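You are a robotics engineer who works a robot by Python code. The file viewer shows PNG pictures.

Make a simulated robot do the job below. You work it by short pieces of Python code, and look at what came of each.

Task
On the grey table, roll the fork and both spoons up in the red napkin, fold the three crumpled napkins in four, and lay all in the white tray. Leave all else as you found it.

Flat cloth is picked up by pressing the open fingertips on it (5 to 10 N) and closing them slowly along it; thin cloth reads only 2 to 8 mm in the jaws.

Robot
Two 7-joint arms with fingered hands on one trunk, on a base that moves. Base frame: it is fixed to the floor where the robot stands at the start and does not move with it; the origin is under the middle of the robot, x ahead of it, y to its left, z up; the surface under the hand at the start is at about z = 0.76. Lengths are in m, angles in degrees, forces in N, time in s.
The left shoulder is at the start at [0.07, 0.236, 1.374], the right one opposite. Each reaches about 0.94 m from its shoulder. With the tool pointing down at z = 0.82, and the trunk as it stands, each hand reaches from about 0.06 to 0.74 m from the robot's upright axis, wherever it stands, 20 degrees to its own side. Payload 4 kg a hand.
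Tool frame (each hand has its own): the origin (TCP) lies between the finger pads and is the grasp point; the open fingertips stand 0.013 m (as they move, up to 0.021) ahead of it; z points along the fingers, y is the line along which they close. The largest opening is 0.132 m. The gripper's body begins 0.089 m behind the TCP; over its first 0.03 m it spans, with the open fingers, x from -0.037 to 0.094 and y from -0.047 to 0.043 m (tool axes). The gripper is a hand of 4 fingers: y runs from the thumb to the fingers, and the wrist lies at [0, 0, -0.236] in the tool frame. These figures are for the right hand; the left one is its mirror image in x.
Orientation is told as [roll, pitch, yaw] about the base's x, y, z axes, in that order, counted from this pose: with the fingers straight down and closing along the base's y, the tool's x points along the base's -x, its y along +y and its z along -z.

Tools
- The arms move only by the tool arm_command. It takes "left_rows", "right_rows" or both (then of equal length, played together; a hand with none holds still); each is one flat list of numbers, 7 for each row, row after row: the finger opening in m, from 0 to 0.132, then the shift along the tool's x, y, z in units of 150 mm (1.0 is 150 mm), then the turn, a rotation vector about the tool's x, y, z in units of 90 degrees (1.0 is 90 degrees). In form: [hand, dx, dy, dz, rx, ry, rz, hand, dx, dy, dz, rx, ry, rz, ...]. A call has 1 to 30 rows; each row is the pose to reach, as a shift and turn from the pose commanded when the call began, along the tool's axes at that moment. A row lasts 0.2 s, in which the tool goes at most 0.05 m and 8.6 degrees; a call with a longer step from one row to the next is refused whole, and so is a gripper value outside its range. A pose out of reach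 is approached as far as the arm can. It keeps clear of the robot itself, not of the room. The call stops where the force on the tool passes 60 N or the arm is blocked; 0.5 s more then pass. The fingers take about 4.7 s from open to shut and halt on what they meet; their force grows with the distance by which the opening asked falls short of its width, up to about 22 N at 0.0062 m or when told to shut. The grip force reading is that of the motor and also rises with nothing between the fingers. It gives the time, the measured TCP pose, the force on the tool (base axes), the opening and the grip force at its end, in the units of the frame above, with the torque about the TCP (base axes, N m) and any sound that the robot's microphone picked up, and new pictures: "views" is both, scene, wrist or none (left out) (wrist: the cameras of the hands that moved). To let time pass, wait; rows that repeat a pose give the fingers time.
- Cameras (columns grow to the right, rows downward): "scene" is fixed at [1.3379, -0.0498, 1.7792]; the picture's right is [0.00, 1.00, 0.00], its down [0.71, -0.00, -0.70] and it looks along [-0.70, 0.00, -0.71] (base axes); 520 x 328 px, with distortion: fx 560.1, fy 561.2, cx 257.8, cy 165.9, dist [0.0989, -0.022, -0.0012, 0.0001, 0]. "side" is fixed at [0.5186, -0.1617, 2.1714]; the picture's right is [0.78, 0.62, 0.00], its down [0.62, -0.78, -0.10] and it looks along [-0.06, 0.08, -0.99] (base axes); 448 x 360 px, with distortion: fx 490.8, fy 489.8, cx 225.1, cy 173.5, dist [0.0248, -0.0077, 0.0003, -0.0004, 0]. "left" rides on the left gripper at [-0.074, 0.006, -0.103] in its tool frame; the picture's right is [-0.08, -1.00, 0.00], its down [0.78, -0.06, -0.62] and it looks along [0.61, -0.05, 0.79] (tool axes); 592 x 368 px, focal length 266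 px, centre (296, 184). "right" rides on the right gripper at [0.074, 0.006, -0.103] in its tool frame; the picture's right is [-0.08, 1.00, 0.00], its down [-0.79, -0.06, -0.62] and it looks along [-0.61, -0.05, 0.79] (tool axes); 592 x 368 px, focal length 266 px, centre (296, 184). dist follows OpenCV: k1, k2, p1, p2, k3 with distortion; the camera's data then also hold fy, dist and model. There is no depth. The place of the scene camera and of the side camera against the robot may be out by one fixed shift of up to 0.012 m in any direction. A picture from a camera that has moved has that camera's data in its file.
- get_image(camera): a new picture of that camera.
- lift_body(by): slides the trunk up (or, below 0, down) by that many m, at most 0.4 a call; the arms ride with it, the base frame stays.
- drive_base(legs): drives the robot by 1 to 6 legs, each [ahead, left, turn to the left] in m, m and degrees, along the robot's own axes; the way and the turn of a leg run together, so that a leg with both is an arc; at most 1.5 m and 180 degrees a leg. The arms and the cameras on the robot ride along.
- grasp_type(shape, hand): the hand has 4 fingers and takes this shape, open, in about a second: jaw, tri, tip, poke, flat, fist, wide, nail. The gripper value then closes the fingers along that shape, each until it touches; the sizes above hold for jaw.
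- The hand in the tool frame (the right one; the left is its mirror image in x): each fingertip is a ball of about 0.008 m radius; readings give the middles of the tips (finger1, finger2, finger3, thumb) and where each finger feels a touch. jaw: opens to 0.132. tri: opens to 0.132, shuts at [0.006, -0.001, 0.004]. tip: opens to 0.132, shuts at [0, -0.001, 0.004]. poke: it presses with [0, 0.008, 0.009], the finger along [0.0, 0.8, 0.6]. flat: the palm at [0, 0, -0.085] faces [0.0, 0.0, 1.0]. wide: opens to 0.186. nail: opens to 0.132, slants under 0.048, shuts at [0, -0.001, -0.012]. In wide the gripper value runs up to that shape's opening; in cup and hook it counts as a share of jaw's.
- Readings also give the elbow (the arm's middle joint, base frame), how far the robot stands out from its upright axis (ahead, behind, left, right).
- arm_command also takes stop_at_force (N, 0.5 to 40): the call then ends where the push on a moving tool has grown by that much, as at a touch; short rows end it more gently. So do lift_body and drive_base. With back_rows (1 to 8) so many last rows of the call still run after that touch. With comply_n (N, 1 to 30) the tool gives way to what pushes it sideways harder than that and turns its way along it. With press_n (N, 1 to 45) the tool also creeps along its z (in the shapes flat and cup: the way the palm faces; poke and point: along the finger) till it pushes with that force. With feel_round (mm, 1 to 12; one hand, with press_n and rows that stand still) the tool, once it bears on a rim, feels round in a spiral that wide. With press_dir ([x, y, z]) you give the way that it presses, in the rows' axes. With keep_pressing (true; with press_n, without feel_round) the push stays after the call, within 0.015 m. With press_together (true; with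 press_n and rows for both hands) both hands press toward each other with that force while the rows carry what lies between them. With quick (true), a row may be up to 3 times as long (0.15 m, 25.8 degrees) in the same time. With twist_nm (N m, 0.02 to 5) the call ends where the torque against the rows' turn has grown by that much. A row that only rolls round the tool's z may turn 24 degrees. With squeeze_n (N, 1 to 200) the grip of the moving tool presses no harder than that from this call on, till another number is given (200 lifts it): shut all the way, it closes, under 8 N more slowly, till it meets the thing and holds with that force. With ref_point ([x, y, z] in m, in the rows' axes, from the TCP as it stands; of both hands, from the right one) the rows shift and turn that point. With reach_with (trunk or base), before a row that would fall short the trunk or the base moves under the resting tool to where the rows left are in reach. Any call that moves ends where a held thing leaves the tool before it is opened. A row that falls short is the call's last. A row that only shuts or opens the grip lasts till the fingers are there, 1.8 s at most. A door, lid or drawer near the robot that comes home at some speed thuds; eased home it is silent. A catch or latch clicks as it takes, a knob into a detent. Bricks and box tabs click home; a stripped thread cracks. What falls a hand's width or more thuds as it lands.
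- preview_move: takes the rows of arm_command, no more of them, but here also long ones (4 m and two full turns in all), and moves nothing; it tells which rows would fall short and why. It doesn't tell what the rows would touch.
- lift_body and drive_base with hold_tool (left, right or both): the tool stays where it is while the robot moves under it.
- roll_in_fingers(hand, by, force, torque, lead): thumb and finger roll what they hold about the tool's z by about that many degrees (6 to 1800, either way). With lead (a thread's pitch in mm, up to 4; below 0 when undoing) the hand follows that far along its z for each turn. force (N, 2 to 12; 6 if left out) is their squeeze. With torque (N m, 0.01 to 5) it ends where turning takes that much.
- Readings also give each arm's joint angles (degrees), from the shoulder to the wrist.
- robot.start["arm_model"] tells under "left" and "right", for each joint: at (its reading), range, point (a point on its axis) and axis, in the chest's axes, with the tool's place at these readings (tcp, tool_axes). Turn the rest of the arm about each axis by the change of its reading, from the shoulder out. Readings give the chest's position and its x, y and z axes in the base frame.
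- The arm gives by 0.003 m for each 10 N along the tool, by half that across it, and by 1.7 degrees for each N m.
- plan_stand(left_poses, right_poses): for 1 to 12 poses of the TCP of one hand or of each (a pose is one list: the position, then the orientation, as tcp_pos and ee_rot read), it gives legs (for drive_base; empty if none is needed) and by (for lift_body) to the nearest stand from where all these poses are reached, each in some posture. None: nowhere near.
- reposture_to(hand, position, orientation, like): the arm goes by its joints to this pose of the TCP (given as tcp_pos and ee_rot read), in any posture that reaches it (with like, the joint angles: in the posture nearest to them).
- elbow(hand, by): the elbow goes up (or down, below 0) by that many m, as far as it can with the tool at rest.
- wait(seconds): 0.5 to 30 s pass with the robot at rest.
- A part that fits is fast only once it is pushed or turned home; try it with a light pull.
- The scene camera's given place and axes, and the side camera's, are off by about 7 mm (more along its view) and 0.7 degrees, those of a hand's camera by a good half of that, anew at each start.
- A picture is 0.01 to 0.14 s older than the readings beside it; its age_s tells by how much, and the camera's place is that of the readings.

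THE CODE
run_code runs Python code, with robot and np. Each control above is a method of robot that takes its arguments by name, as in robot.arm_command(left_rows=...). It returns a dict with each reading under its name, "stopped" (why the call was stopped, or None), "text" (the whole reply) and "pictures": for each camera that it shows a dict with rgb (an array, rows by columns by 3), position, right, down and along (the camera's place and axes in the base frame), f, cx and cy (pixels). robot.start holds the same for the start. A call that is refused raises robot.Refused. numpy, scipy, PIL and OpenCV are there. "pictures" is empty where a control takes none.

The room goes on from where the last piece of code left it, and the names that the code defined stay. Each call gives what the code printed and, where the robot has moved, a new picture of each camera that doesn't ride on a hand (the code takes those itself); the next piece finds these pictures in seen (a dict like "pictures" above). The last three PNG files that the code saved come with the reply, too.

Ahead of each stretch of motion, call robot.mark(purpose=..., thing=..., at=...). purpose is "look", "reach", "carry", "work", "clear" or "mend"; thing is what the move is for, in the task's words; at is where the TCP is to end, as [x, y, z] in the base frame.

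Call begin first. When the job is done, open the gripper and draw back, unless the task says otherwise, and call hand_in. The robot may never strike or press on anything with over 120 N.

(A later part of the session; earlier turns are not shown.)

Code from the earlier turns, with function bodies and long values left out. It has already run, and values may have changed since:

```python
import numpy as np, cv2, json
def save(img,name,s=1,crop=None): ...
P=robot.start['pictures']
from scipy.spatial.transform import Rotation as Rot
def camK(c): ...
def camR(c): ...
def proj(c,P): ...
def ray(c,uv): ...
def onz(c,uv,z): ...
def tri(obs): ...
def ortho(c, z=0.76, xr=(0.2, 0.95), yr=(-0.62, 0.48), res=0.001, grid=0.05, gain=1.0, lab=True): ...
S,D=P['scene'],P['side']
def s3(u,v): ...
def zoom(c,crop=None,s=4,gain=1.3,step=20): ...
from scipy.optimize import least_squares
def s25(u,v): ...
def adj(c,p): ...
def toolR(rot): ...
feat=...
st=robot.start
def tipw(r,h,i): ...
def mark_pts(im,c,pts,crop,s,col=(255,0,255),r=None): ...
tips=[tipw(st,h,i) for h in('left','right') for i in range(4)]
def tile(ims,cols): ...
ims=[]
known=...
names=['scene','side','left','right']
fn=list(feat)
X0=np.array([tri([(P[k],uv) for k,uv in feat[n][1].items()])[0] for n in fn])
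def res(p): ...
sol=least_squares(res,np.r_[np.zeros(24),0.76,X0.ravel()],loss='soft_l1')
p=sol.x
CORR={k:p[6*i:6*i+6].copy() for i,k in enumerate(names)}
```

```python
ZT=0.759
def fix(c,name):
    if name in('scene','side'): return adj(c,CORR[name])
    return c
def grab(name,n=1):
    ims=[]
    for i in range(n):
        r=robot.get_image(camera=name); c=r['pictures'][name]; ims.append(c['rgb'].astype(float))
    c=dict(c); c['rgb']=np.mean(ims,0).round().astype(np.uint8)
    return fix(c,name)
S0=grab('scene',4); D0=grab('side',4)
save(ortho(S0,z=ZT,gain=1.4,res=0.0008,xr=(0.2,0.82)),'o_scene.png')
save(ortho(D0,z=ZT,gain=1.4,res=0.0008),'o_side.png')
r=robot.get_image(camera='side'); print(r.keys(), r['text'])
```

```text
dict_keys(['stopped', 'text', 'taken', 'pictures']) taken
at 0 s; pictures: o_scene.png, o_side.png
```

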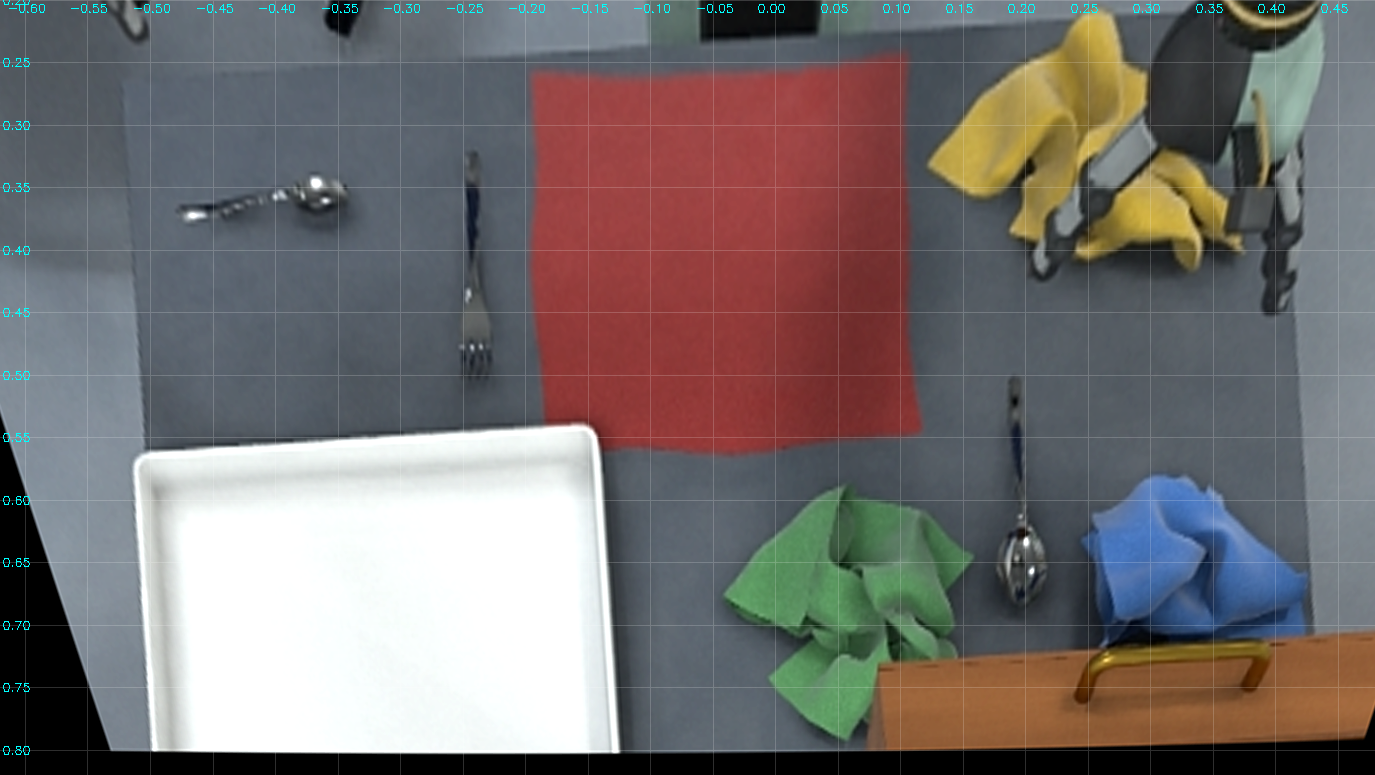

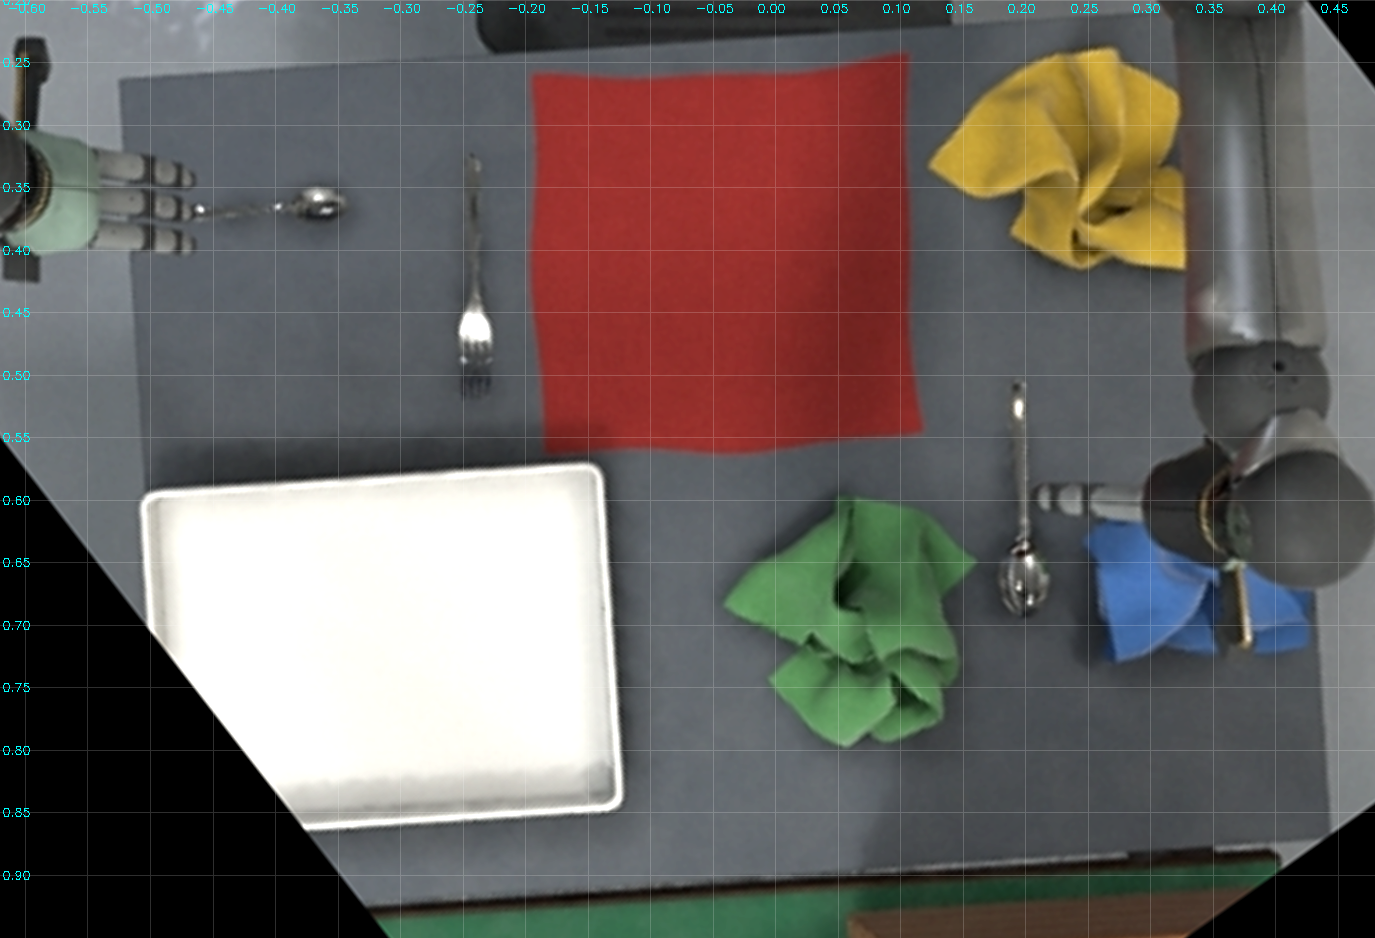

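```python
AM=robot.start['arm_model']
def fk(h,q,full=False):
    m=AM[h]; R=np.eye(3); t=np.zeros(3); pts=[]
    for i in range(7):
        a=np.array(m['axis'][i]); a=a/np.linalg.norm(a); p=np.array(m['point'][i])
        pts.append(R@p+t)
        Ri=Rot.from_rotvec(a*np.radians(q[i]-m['at'][i])).as_matrix()
        t=R@(p-Ri@p)+t; R=R@Ri
    pos=R@np.array(m['tcp'])+t; Rt=R@np.array(m['tool_axes']).T
    return (pos,Rt,np.array(pts)) if full else (pos,Rt)
def ik(h,pos,R,q0,chest,w=0.0005):
    lo,hi=np.array(AM[h]['range']).T
    def f(q):
        p,Rt=fk(h,q)
        return np.r_[(p+chest-pos)*10,Rot.from_matrix(Rt@R.T).as_rotvec()*2,(q-q0)*w]
    s=least_squares(f,np.clip(q0,lo+1e-3,hi-1e-3),bounds=(lo,hi))
    e=f(s.x); return s.x,np.linalg.norm(e[:3])/10,np.degrees(np.linalg.norm(e[3:6])/2)
def TR(yaw=0,tilt=0,tiltx=0):
    # yaw about z first; then lean about base y (tilt>0: wrist goes to +x); then about base x (tiltx>0: wrist goes to -y)
    return Rot.from_euler('x',tiltx,degrees=True).as_matrix()@Rot.from_euler('y',tilt,degrees=True).as_matrix()@Rot.from_euler('z',yaw,degrees=True).as_matrix()@np.diag([-1.,1,-1])
def rpy(R): return Rot.from_matrix(R@np.diag([-1.,1,-1])).as_euler('xyz',degrees=True)
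last=dict(robot.start)
CMD={h:[np.array(last[h+'_tcp_pos']),toolR(last[h+'_ee_rot']),0.132] for h in('left','right')}
def rows_of(h,seq,base=None):
    p0,R0,_=base or CMD[h]; out=[]
    for p,R,g in seq:
        out+=[float(np.clip(g,0,0.132))]+list(R0.T@(np.array(p)-p0)/0.15)+list(Rot.from_matrix(R0.T@R).as_rotvec()/(np.pi/2))
    return [float(x) for x in out]
def prev(left=None,right=None):
    kw={}
    if left is not None: kw['left_rows']=rows_of('left',left)
    if right is not None: kw['right_rows']=rows_of('right',right)
    r=robot.preview_move(**kw); return r
r=prev(left=[([0.612,0.196,0.85],TR(0),.03),([0.612,0.196,0.772],TR(0),.03),([0.612,0.196,0.80],TR(0),.03),([0.5,0.05,0.80],TR(45),.03),([0.475,-0.04,0.775],TR(90),.03),([0.54,0.035,0.775],TR(90),.03),([0.48,0.035,0.775],TR(90,20),.03),([0.45,0.035,0.79],TR(90,-60),.03)])
print(r)
r=prev(right=[([0.423,-0.241,0.85],TR(0),.03),([0.423,-0.241,0.772],TR(0),.03),([0.475,-0.04,0.775],TR(90),.03),([0.365,-0.4,0.772],TR(90),.03),([0.54,-0.115,0.775],TR(90),.03),([0.48,-0.115,0.775],TR(90,20),.03),([0.45,-0.115,0.79],TR(90,-60),.03)])
print(r)
ch=np.array(last['chest position'])
for h,y in(('left',0.035),('right',-0.115)):
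  for dz in (0,-0.12):
    q=np.array([64,83.6,-84,103,-71,-7,18.]) if h=='right' else np.array(last['left_joint angles'])
    for x,yaw,t in[(0.54,90,0),(0.48,90,20),(0.45,90,-20),(0.45,90,-60),(0.48,-90,0)]:
        q,e1,e2=ik(h,np.array([x,y,0.775]),TR(yaw,t),q,ch+[0,0,dz]); print(h,dz,x,yaw,t,q.round(),round(e1,4),round(e2,1),(fk(h,q,True)[2][3]+ch+[0,0,dz]).round(2))
```

```text
{'stopped': None, 'text': "left hand would fall short: row 5, 6, 7, 8 (row 5: the arm would meet the robot's body; short by 0.048 m and 23.0 degrees; another posture of the arm reaches the last pose; with reach_with the robot looks for a place from which the rows are in reach)\nleft fingertips at the last pose, as now bent (base frame): [[0.416, 0.059, 0.724], [0.416, 0.036, 0.724], [0.416, 0.013, 0.724], [0.49, 0.036, 0.855]]", 'left hand would fall short': "row 5, 6, 7, 8 (row 5: the arm would meet the robot's body; short by 0.048 m and 23.0 degrees; another posture of the arm reaches the last pose; with reach_with the robot looks for a place from which the rows are in reach)", 'left fingertips at the last pose, as now bent (base frame)': [[0.416, 0.059, 0.724], [0.416, 0.036, 0.724], [0.416, 0.013, 0.724], [0.49, 0.036, 0.855]], 'pictures': {}}
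{'stopped': None, 'text': 'every row is in reach\nright fingertips at the last pose, as now bent (base frame): [[0.416, -0.137, 0.725], [0.416, -0.114, 0.725], [0.416, -0.091, 0.725], [0.49, -0.114, 0.854]]', 'every row is in reach': '', 'right fingertips at the last pose, as now bent (base frame)': [[0.416, -0.137, 0.725], [0.416, -0.114, 0.725], [0.416, -0.091, 0.725], [0.49, -0.114, 0.854]], 'pictures': {}}
left 0 0.54 90 0 [ 24. -19. -17.  55.  58. -78. 146.] 0.0 0.0 [0.23 0.11 1.09]
left 0 0.48 90 20 [ 30. -17. -22.  42.  58. -98. 149.] 0.0 0.0 [0.26 0.12 1.11]
left 0 0.45 90 -20 [ -6.  -9. -33.  91.  53. -63. 157.] 0.0 0.0 [0.06 0.16 1.03]
left 0 0.45 90 -60 [-24.  -9. -27.  87.  28.  -4. 172.] 0.0 0.0 [-0.04  0.17  1.05]
left 0 0.48 -90 0 [ 45.  11. -70.  66. -76. -43. 131.] 0.0 0.0 [0.32 0.27 1.14]
left -0.12 0.54 90 0 [  28.   -3.  -41.   78.   54. -110.  166.] 0.0 0.0 [0.25 0.2  0.96]
left -0.12 0.48 90 20 [  23.   -8.  -29.   75.   37. -115.  172.] 0.0287 6.7 [0.23 0.17 0.95]
left -0.12 0.45 90 -20 [  27.   16.  -76.  106.   84. -101.  172.] 0.0022 1.1 [0.23 0.3  0.95]
left -0.12 0.45 90 -60 [-15.   8. -53. 108.  57. -26. 172.] 0.0001 0.1 [0.   0.26 0.91]
left -0.12 0.48 -90 0 [  11.   -8.  -22.   96.   -9. -109.   32.] 0.0001 0.1 [0.16 0.18 0.92]
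right 0 0.54 90 0 [  68.   15. -108.   63.  -59.   -9.  -41.] 0.0001 0.0 [ 0.38 -0.3   1.24]
right 0 0.48 90 20 [  66.    6. -111.   45.  -72.   12.  -49.] 0.0001 0.0 [ 0.38 -0.24  1.22]
right 0 0.45 90 -20 [  65.   27. -116.   99.  -44.  -46.  -29.] 0.0001 0.0 [ 0.35 -0.37  1.22]
right 0 0.45 90 -60 [  60.   -0. -147.   88.  -63.  -89.   30.] 0.0037 1.9 [ 0.36 -0.22  1.18]
right 0 0.48 -90 0 [ 49.  23. -78.  75. -73. -34. 132.] 0.0001 0.0 [ 0.33 -0.34  1.16]
right -0.12 0.54 90 0 [ 76.  23. -98.  80. -74. -11. -33.] 0.0001 0.0 [ 0.39 -0.34  1.17]
right -0.12 0.48 90 20 [  75.   17. -100.   69.  -84.    8.  -38.] 0.0 0.0 [ 0.4  -0.31  1.16]
right -0.12 0.45 90 -20 [  71.   32. -104.  115.  -71.  -44.  -10.] 0.0 0.0 [ 0.36 -0.39  1.15]
right -0.12 0.45 90 -60 [  65.   21. -126.  114.  -64.  -99.    7.] 0.0 0.0 [ 0.36 -0.34  1.1 ]
right -0.12 0.48 -90 0 [   8.   -2.  -16.  102.   -0. -111.   17.] 0.0 0.0 [ 0.15 -0.21  0.92]
at 0 s; pictures: scene, side
```

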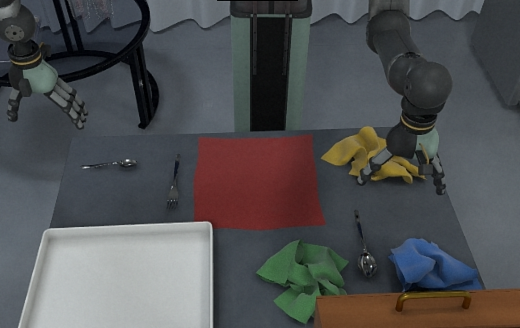

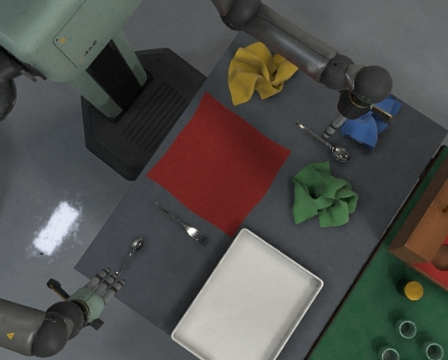

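```python
from scipy.interpolate import PchipInterpolator
ST={'left':np.r_[last['left_tcp_pos'],0,0,0,0.132],'right':np.r_[last['right_tcp_pos'],0,0,0,0.132]}  # x y z yaw tilt tiltx grip
PICS={}
def upd(r):
    global last
    last=dict(last); last.update({k:v for k,v in r.items() if k!='pictures'})
    for k,c in r.get('pictures',{}).items(): PICS[k]=fix(c,k)
    for h in('left','right'):
        if h+'_tcp_pos' in r:
            CMD[h][0]=np.array(r[h+'_tcp_pos']); CMD[h][1]=toolR(r[h+'_ee_rot'])
    return r
def show(r,hs=('left','right')):
    print('t',r.get('time_s'),'stopped:',r.get('stopped'))
    for h in hs:
        if h+'_tcp_pos' in r:
            print(' ',h,r[h+'_tcp_pos'],r[h+'_ee_rot'],'F',r[h+'_contact_force'],'w',r[h+'_grip_width'],'gf',r[h+'_gripper_force'],'q',r[h+'_joint angles'])
    ex={k:v for k,v in r.items() if k not in robot.start and k not in('text',)}
    if ex: print('  ',ex)
def mkpath(s0,wps,v=0.22,w=40,n=None,ease=True):
    W=np.array([s0]+[list(x) for x in wps],float)
    d=np.array([max(np.linalg.norm(b[:3]-a[:3])/v,np.linalg.norm(b[3:6]-a[3:6])/w,1e-3) for a,b in zip(W[:-1],W[1:])])
    s=np.r_[0,np.cumsum(d)]; f=PchipInterpolator(s,W)
    ss=np.linspace(0,s[-1],600); Q=f(ss)
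    dd=np.maximum(np.linalg.norm(np.diff(Q[:,:3],axis=0),axis=1)/v,np.linalg.norm(np.diff(Q[:,3:6],axis=0),axis=1)/w)+1e-7
    T=np.r_[0,np.cumsum(dd)]
    ta=min(0.4,T[-1]) if ease else 1e-6
    nmin=max(1,int(np.ceil((T[-1]+ta)/0.2)))
    if n is None: return nmin
    tt=np.linspace(0,1,2001); a=ta/(T[-1]+ta)
    vel=np.minimum(1,np.minimum(tt/a,(1-tt)/a)); u=np.cumsum(vel); u=(u-u[0])/(u[-1]-u[0])
    uu=np.interp(np.arange(1,n+1)/n,tt,u)*T[-1]
    out=f(np.interp(uu,T,ss))
    # the opening of a waypoint is asked from the start of its segment
    idx=np.clip(np.searchsorted(s,np.interp(uu,T,ss)-1e-9),1,len(W)-1)
    out[:,6]=W[idx,6]
    return out
def toseq(Q): return [(q[:3],TR(*q[3:6]),q[6]) for q in Q]
def play(paths,hold=0,**kw):
    paths={h:np.vstack([Q]+[Q[-1:]]*hold) for h,Q in paths.items()}
    n=len(next(iter(paths.values()))); nc=int(np.ceil(n/30)); per=int(np.ceil(n/nc)); r=None
    for i in range(0,n,per):
        k=dict(kw)
        if i+per<n: k.pop('views',None)
        for h,Q in paths.items(): k[h+'_rows']=rows_of(h,toseq(Q[i:i+per]))
        r=upd(robot.arm_command(**k))
        for h,Q in paths.items():
            ST[h]=Q[min(i+per,n)-1].copy()
            if r['stopped'] or 'press_n' in kw or 'stop_at_force' in kw or np.linalg.norm(ST[h][:3]-CMD[h][0])>0.005: ST[h][:3]=CMD[h][0]
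        if r['stopped']: break
    return r
def plan(left=None,right=None,v=0.22,w=40,n=None,ease=True):
    W={h:x for h,x in(('left',left),('right',right)) if x is not None}
    nn=max([mkpath(ST[h],x,v,w,None,ease) for h,x in W.items()]+[n or 1])
    return {h:mkpath(ST[h],x,v,w,nn,ease) for h,x in W.items()}
def go(left=None,right=None,v=0.22,w=40,n=None,hold=0,ease=True,quiet=False,**kw):
    ps=plan(left,right,v,w,n,ease)
    r=play(ps,hold,**kw)
    if not quiet: show(r,list(ps))
    return r
def chk(left=None,right=None,**k):
    ps=plan(left,right,**k); kw={}
    for h,Q in ps.items():
        ii=np.unique(np.linspace(0,len(Q)-1,min(len(Q),30)).round().astype(int)); kw[h]=toseq(Q[ii])
    r=prev(**kw); print(len(Q),'rows:',[l for l in r['text'].split('\n') if 'fingertips' not in l]); return r
def wp(h,**k):
    s=ST[h].copy()
    for i,nm in enumerate(['x','y','z','yaw','tilt','tiltx','g']):
        if nm in k: s[i]=k[nm]
        if 'd'+nm in k: s[i]+=k['d'+nm]
    return s
robot.mark(purpose='reach',thing='fork',at=[0.425,-0.241,0.765])
r=upd(robot.grasp_type(shape='nail',hand='right')); print(r['right_fingertips'])
r=go(right=[[0.415,-0.30,0.87,0,0,0,0.022],[0.425,-0.241,0.81,0,0,0,0.022]],v=0.15,n=18,views='wrist')
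print(r['text'])
save(zoom(PICS['right'],s=2.5),'a.png')
```

```text
[[0.0231, 0.0992, -0.0089], [0.0008, 0.0739, 0.0045], [-0.0229, 0.0985, -0.0092], [-0.0004, -0.0758, 0.004]]
t 5.5 stopped: None
  right [0.4241, -0.2402, 0.8112] [0.0, -0.1, -0.1] F [-0.5, -0.1, 0.2] w 0.0214 gf 0.0 q [54.9, 47.0, -88.7, 99.8, -68.1, -27.3, 47.3]
   {"right joints allow a turn about the tool's z of": [130.0, -240.0]}
time_s: 5.5
left_tcp_pos: [0.5889, 0.2424, 0.9573]
left_ee_rot: [-0.3, 0.4, -0.1]
left_contact_force: [-0.1, 0.1, 0.0]
left_ft_torque: [-0.01, -0.02, 0.0]
left_grip_width: 0.1318
left_gripper_force: 0.1
left_shape: jaw
left_fingertips: [[-0.0227, 0.0738, 0.0046], [-0.0004, 0.0743, 0.006], [0.0223, 0.0741, 0.0048], [-0.0003, -0.0769, 0.0045]]
left_joint angles: [25.7, 3.0, -4.0, 89.1, 11.4, -115.2, 81.8]
left_elbow: [0.249, 0.2519, 1.075]
right_tcp_pos: [0.4241, -0.2402, 0.8112]
right_ee_rot: [0.0, -0.1, -0.1]
right_contact_force: [-0.5, -0.1, 0.2]
right_ft_torque: [0.0, -0.08, 0.0]
right_grip_width: 0.0214
right_gripper_force: 0.0
right_shape: nail
right_fingertips: [[0.0228, 0.1022, -0.0119], [-0.0003, 0.0175, -0.0114], [-0.023, 0.1017, -0.0122], [-0.0001, -0.0212, -0.0132]]
right_joint angles: [54.9, 47.0, -88.7, 99.8, -68.1, -27.3, 47.3]
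right_elbow: [0.283, -0.4682, 1.2261]
right joints allow a turn about the tool's z of: [130.0, -240.0]
trunk travel left (down, up): [-0.853, 0.087]
robot x, y, heading: [-0.003, 0.0012, 0.2]
stands out: [0.69, 0.29, 0.33, 0.54]
chest position: [0.0048, -0.001, 1.3741]
chest axes: [[1.0, 0.0, -0.0034], [0.0, 1.0, 0.0006], [0.0034, -0.0006, 1.0]]
at 6 s; pictures: scene, side, a.png
```

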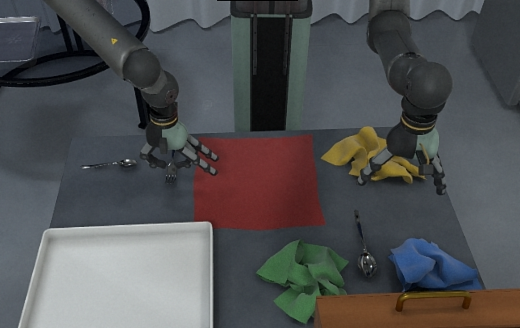

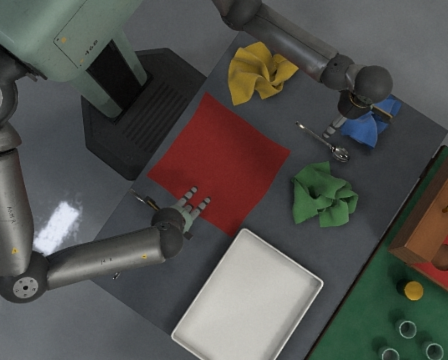

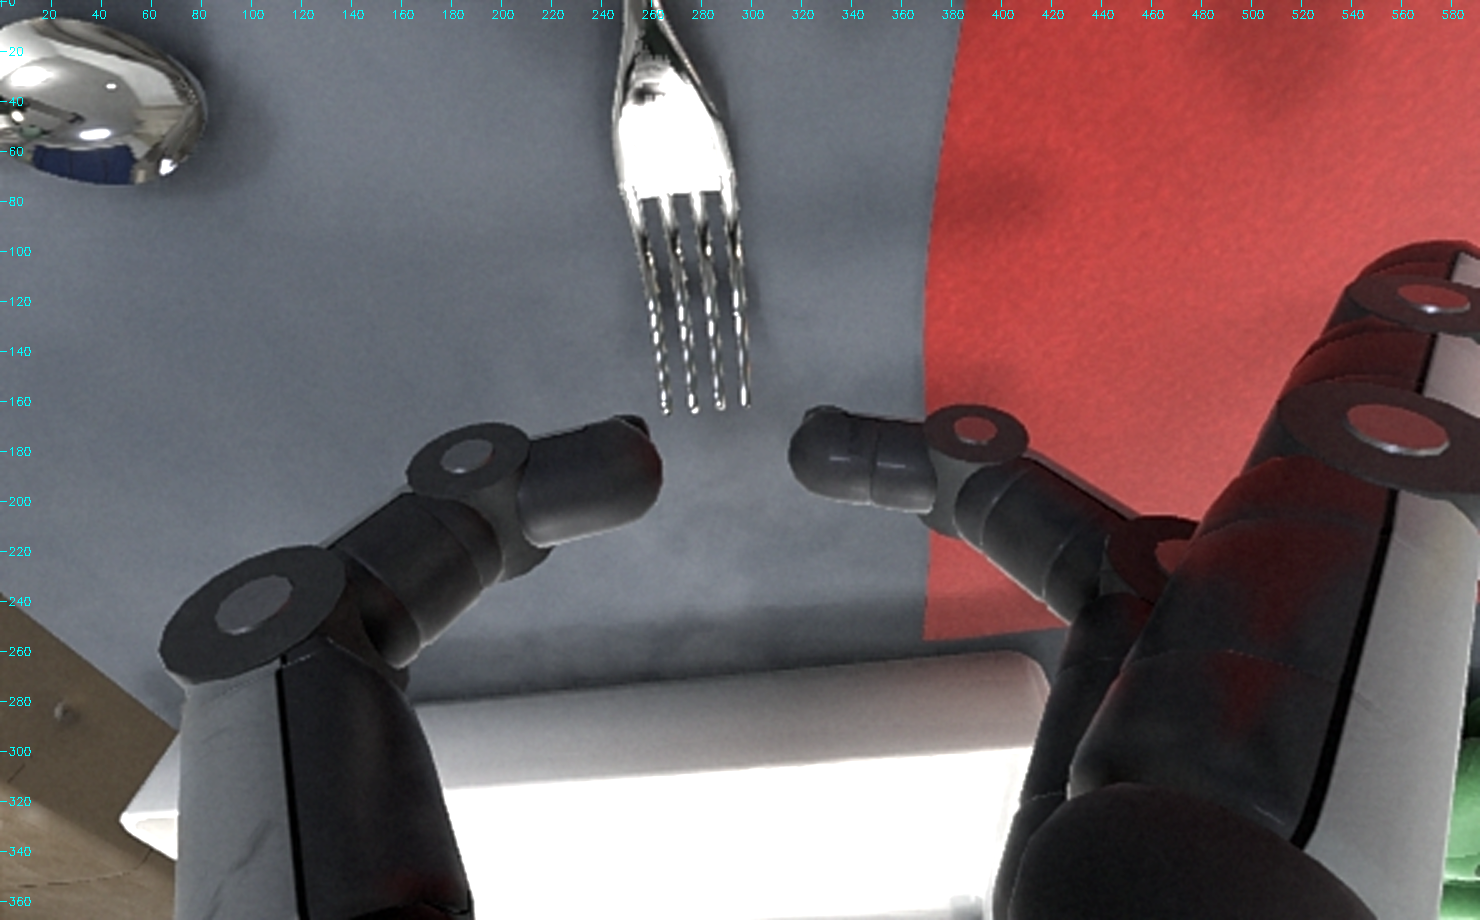

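```python
c=PICS['right']
for z in(0.762,0.77,0.777): print(z,onz(c,[s25(643,3),s25(680,196),s25(706,410),s25(924,640),s25(205,110)],z).round(4).tolist())
print('tines',tri([(c,s25(706,410)),(D0,s3(620,727))]))
print('red FR',onz(c,[s25(924,640)],0.761), onz(D0,[s3(697,711)],0.761))
for i in (1,3): print(tipw(last,'right',i).round(4),(proj(c,tipw(last,'right',i))[0]*2.5+.75).round())
save(np.hstack([ortho(c,z=0.768,xr=(0.3,0.6),yr=(-0.42,-0.12),res=0.0005,grid=0.02),ortho(D0,z=0.768,xr=(0.3,0.6),yr=(-0.42,-0.12),res=0.0005,grid=0.02)]),'a.png')
```

```text
0.762 [[0.3576, -0.2536, 0.762], [0.3932, -0.2515, 0.762], [0.4502, -0.2522, 0.762], [0.558, -0.1836, 0.762], [0.3683, -0.3464, 0.762]]
0.77 [[0.3572, -0.2525, 0.77], [0.3909, -0.2506, 0.77], [0.4449, -0.2512, 0.77], [0.547, -0.1862, 0.77], [0.3673, -0.3405, 0.77]]
0.777 [[0.3568, -0.2517, 0.777], [0.3889, -0.2498, 0.777], [0.4403, -0.2504, 0.777], [0.5374, -0.1886, 0.777], [0.3664, -0.3353, 0.777]]
tines (array([ 0.51363861, -0.25359777,  0.66729184]), [0.00968551620231778, 0.009685516202317666])
red FR [[ 0.55934932 -0.18324826  0.761     ]] [[ 0.56318946 -0.18205424  0.761     ]]
[ 0.4244 -0.2227  0.8226] [841. 469.]
[ 0.4241 -0.2614  0.8244] [623. 488.]
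at 6 s; pictures: a.png
```

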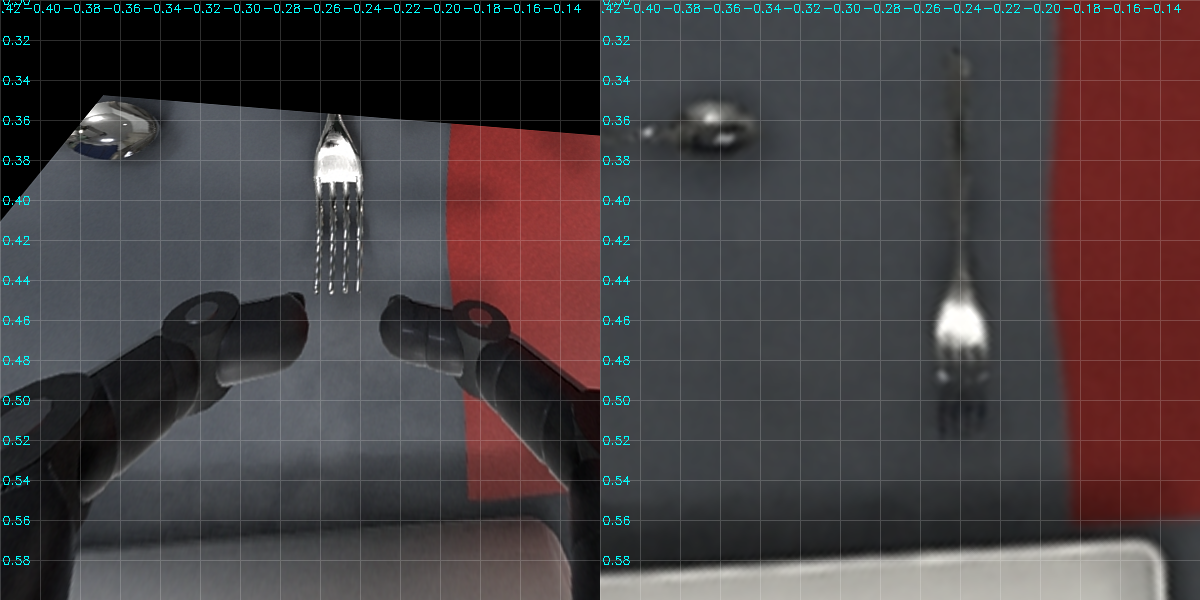

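```python
S1=grab('scene',3); D1=grab('side',3); R1=grab('right',1)
kw=dict(z=0.765,xr=(0.18,0.6),yr=(-0.52,-0.1),res=0.0007,gain=1.5)
save(tile([ortho(S0,**kw),ortho(S1,**kw),ortho(D0,**kw),ortho(D1,**kw)],2),'a.png')
save(tile([ortho(S1,z=ZT,gain=1.4,res=0.001,xr=(0.2,0.82)),ortho(D1,z=ZT,gain=1.4,res=0.001)],1),'b.png')
```

```text
at 6 s; pictures: a.png, b.png
```

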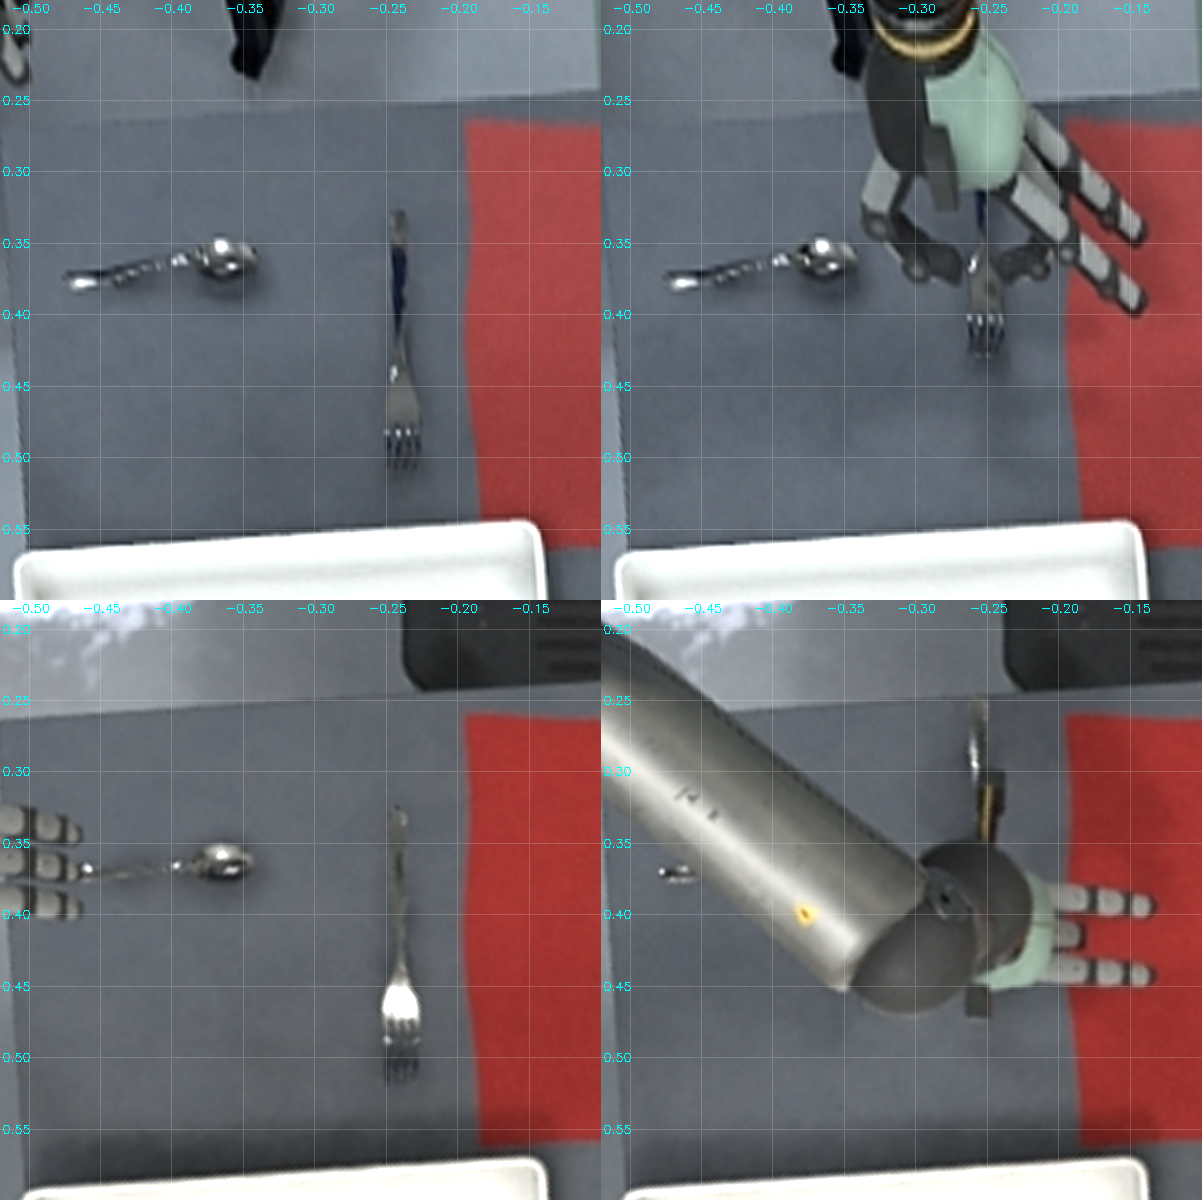

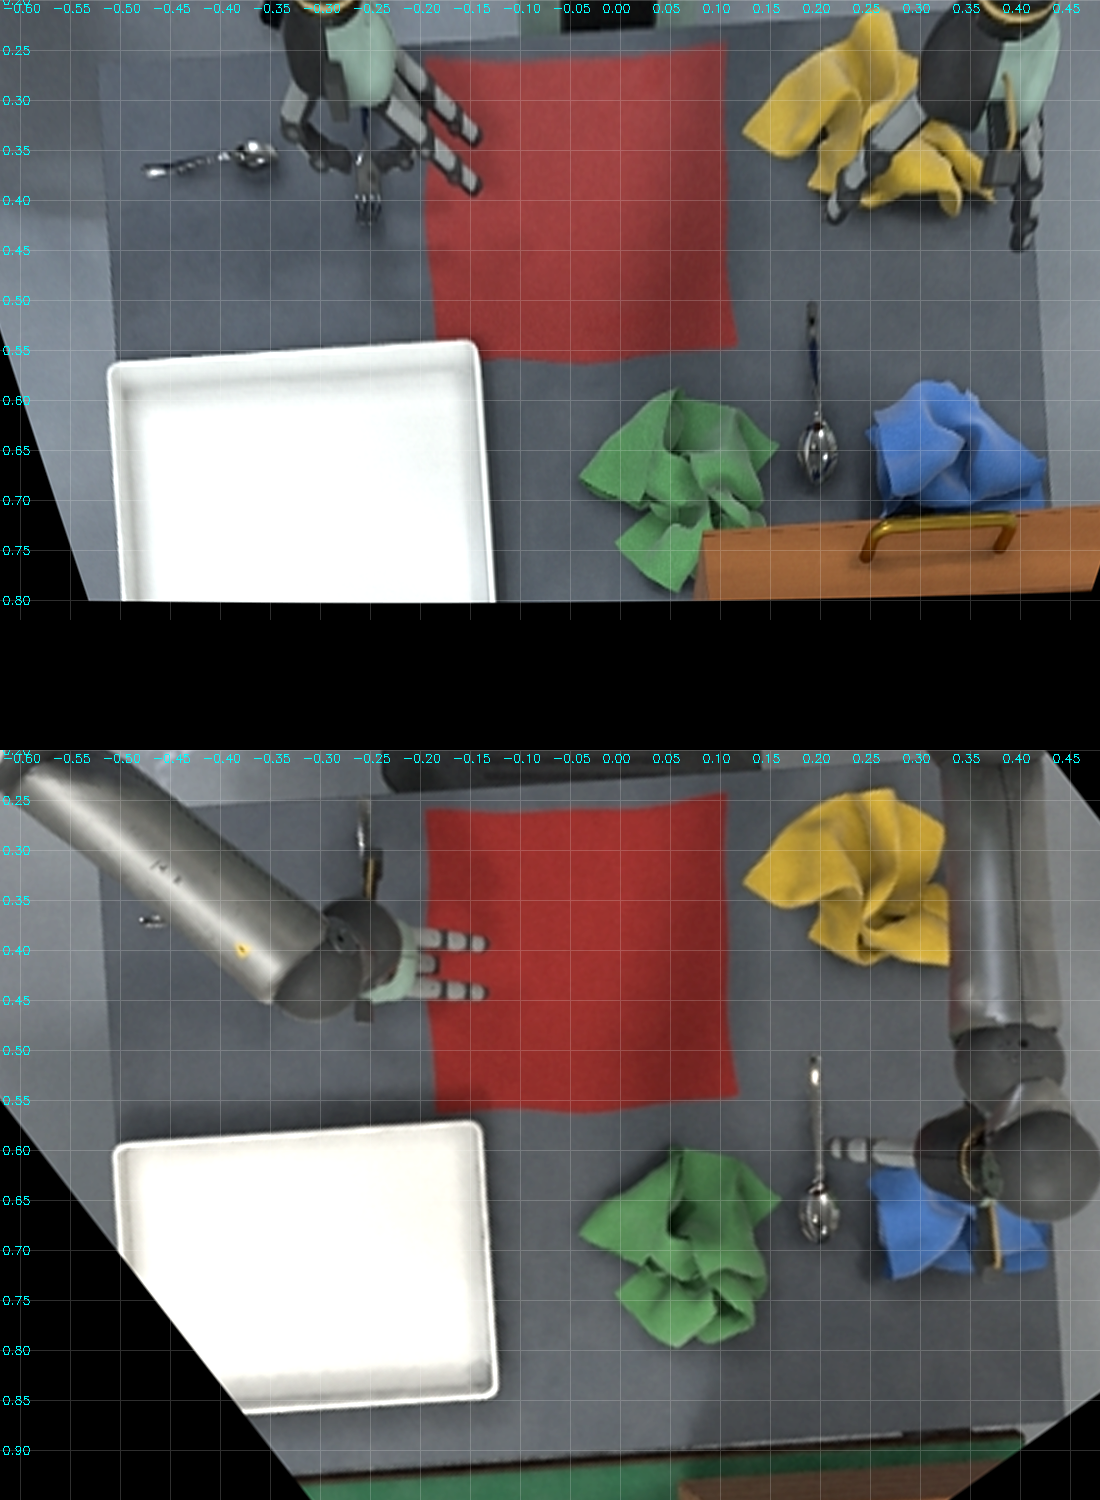

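```python
robot.mark(purpose='reach',thing='fork',at=[0.348,-0.251,0.757])
r=go(right=[[0.355,-0.2505,0.79,1,0,0,0.022],[0.348,-0.251,0.768,1,0,0,0.022]],v=0.1,views='wrist')
save(zoom(PICS['right'],s=2.5),'a.png')
c=PICS['right']
```

```text
t 7.2 stopped: None
  right [0.3479, -0.2513, 0.7677] [0.0, 0.0, 0.9] F [-0.3, 0.0, 0.2] w 0.0214 gf 0.1 q [48.0, 51.8, -93.7, 105.7, -57.9, -33.7, 44.0]
   {"right joints allow a turn about the tool's z of": [140.0, -230.0]}
at 7 s; pictures: scene, side, a.png
```

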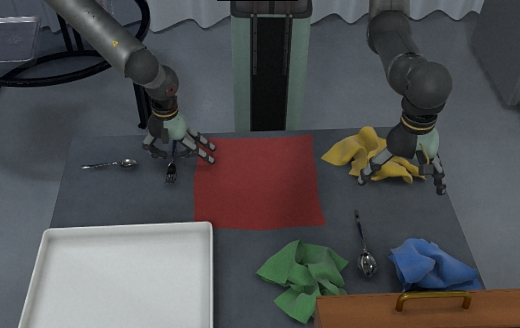

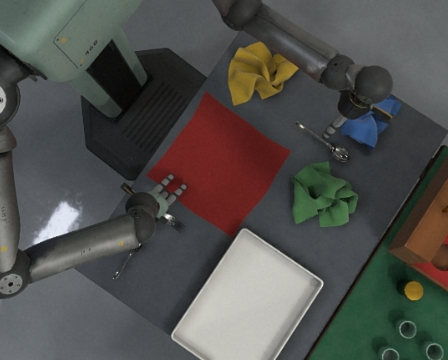

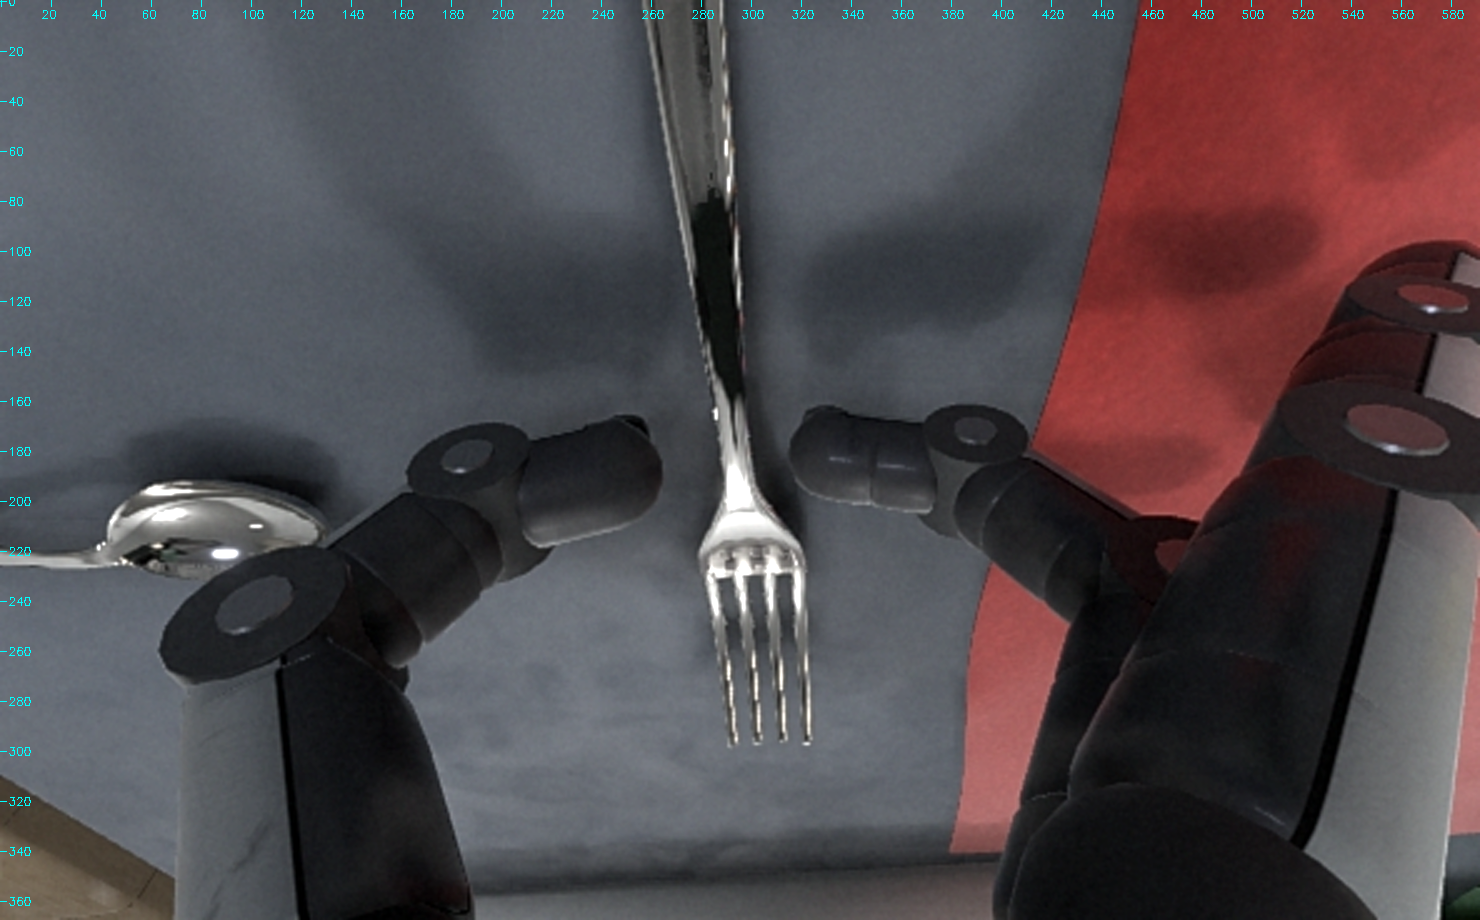

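```python
for n,a,b in[('root',(680,196),(752,577)),('tips',(706,410),(771,743)),('redFR',(924,640),(949,853))]:
    print(n,tri([(R1,s25(*a)),(c,s25(*b))]))
print('fork end',tri([(P['scene'] if False else S0,s3(534,462)),(D0,s3(460,607))]))
save(np.hstack([ortho(c,z=0.772,xr=(0.26,0.46),yr=(-0.32,-0.18),res=0.0003,grid=0.01,lab=False),ortho(R1,z=0.772,xr=(0.26,0.46),yr=(-0.32,-0.18),res=0.0003,grid=0.01,lab=False)]),'a.png')
```

```text
root (array([ 0.39319645, -0.25163752,  0.76208304]), [0.0001898995527314037, 0.00018989955273142125])
tips (array([ 0.4389558 , -0.24982829,  0.77885881]), [0.00035724487674409946, 0.00035724487674407247])
redFR (array([ 0.56264762, -0.1825106 ,  0.75860214]), [6.1964415243601e-05, 6.196441524359029e-05])
fork end (array([ 0.32435654, -0.2425338 ,  0.76173   ]), [0.00015925018950768843, 0.0001592501895077123])
at 7 s; pictures: a.png
```

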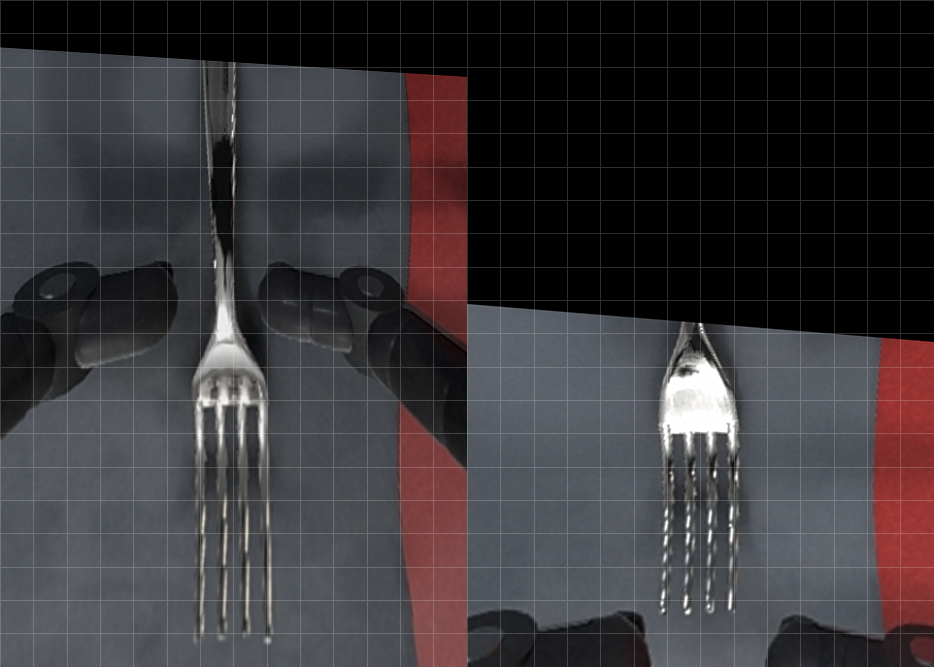

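```python
r=go(right=[wp('right',x=0.342,z=0.7595)],v=0.03,stop_at_force=3)
r=go(right=[wp('right',g=0)],n=2,squeeze_n=8,views='wrist'); print(r['right_fingertips'],r.get('text')[-600:])
a=zoom(PICS['right'],(150,50,450,330),2.5)
robot.mark(purpose='carry',thing='fork',at=[0.445,-0.04,0.765])
r=go(right=[wp('right',z=0.795)],v=0.05,views='wrist')
save(np.hstack([a,zoom(PICS['right'],(150,50,450,330),2.5)]),'a.png')
```

```text
t 8.5 stopped: None
  right [0.3422, -0.2516, 0.76] [0.1, 0.0, 1.3] F [-0.1, -0.2, 0.4] w 0.0214 gf 0.1 q [47.0, 51.8, -94.2, 105.3, -56.3, -34.3, 42.5]
   {"right joints allow a turn about the tool's z of": [140.0, -230.0]}
t 9.4 stopped: None
  right [0.3419, -0.2509, 0.7597] [-0.4, 0.0, 0.8] F [-0.4, 0.1, -0.1] w 0.0074 gf 0.1 q [47.0, 51.4, -94.2, 105.2, -57.0, -34.7, 43.6]
   {"right joints allow a turn about the tool's z of": [140.0, -230.0]}
[[0.0228, 0.1022, -0.0119], [-0.0003, 0.0101, -0.0111], [-0.023, 0.1017, -0.0122], [0.0001, -0.0149, -0.0115]] p_width: 0.0074
right_gripper_force: 0.1
right_shape: nail
right_fingertips: [[0.0228, 0.1022, -0.0119], [-0.0003, 0.0101, -0.0111], [-0.023, 0.1017, -0.0122], [0.0001, -0.0149, -0.0115]]
right_joint angles: [47.0, 51.4, -94.2, 105.2, -57.0, -34.7, 43.6]
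right_elbow: [0.245, -0.487, 1.207]
right joints allow a turn about the tool's z of: [140.0, -230.0]
trunk travel left (down, up): [-0.853, 0.087]
robot x, y, heading: [-0.003, 0.0012, 0.2]
stands out: [0.69, 0.29, 0.33, 0.56]
chest position: [0.0042, -0.0008, 1.373]
chest axes: [[1.0, 0.0, -0.0031], [0.0, 1.0, 0.0007], [0.0031, -0.0007, 1.0]]
t 11.1 stopped: None
  right [0.3422, -0.2522, 0.7956] [0.2, 0.1, 0.8] F [0.0, -0.2, -0.8] w 0.0005 gf 7.8 q [49.4, 54.1, -92.2, 111.0, -62.4, -33.7, 47.9]
   {'right_touch': [None, [-0.0015, 0.0005, -0.005], None, [0.0001, -0.0058, -0.0046]], "right joints allow a turn about the tool's z of": [130.0, -230.0]}
at 11 s; pictures: scene, side, a.png
```

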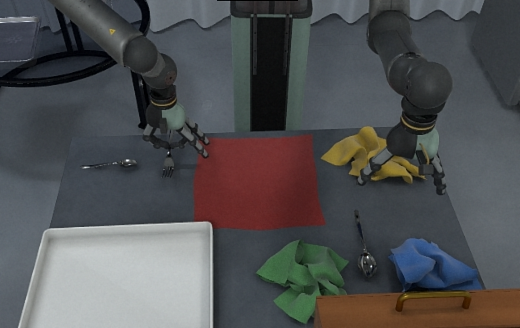

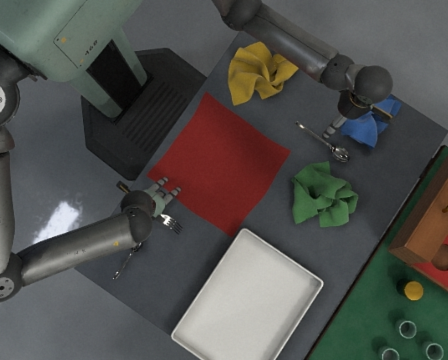

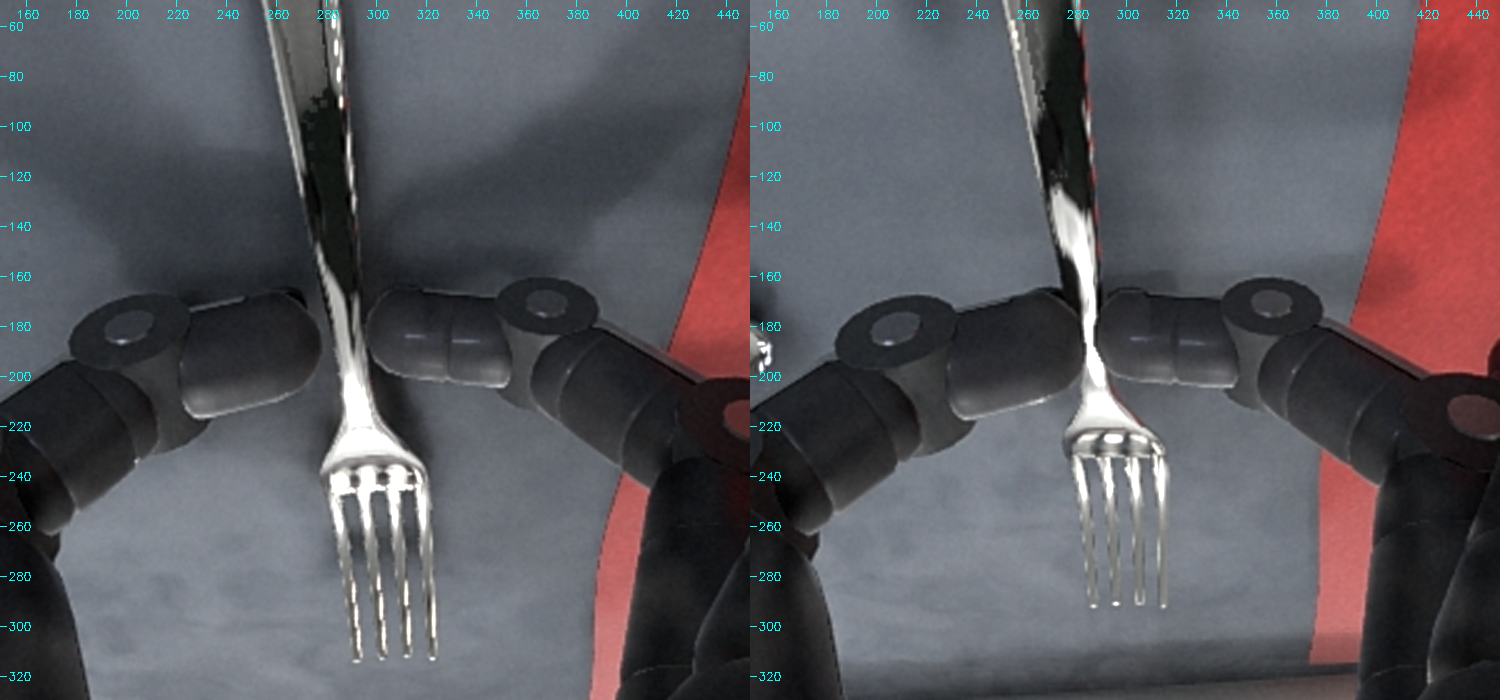

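```python
robot.mark(purpose='carry',thing='fork',at=[0.442,-0.037,0.768])
r=go(right=[[0.39,-0.15,0.812,45,0,0,0],[0.44,-0.042,0.798,91,0,0,0],[0.442,-0.037,0.768,93,0,0,0]],v=0.15,views='wrist')
save(zoom(PICS['right'],s=2),'a.png')
print(r.get('right_touch'))
```

```text
t 14.6 stopped: None
  right [0.4419, -0.0354, 0.7693] [0.3, 0.1, 93.2] F [0.1, -1.0, 5.5] w 0.0005 gf 7.8 q [62.2, 12.7, -104.4, 78.4, -64.2, -22.3, -29.2]
   {'right_touch': [None, [0.0005, 0.0003, -0.0059], None, [0.0018, -0.0059, -0.0047]], "right joints allow a turn about the tool's z of": [360.0, -170.0]}
[None, [0.0005, 0.0003, -0.0059], None, [0.0018, -0.0059, -0.0047]]
at 15 s; pictures: scene, side, a.png
```

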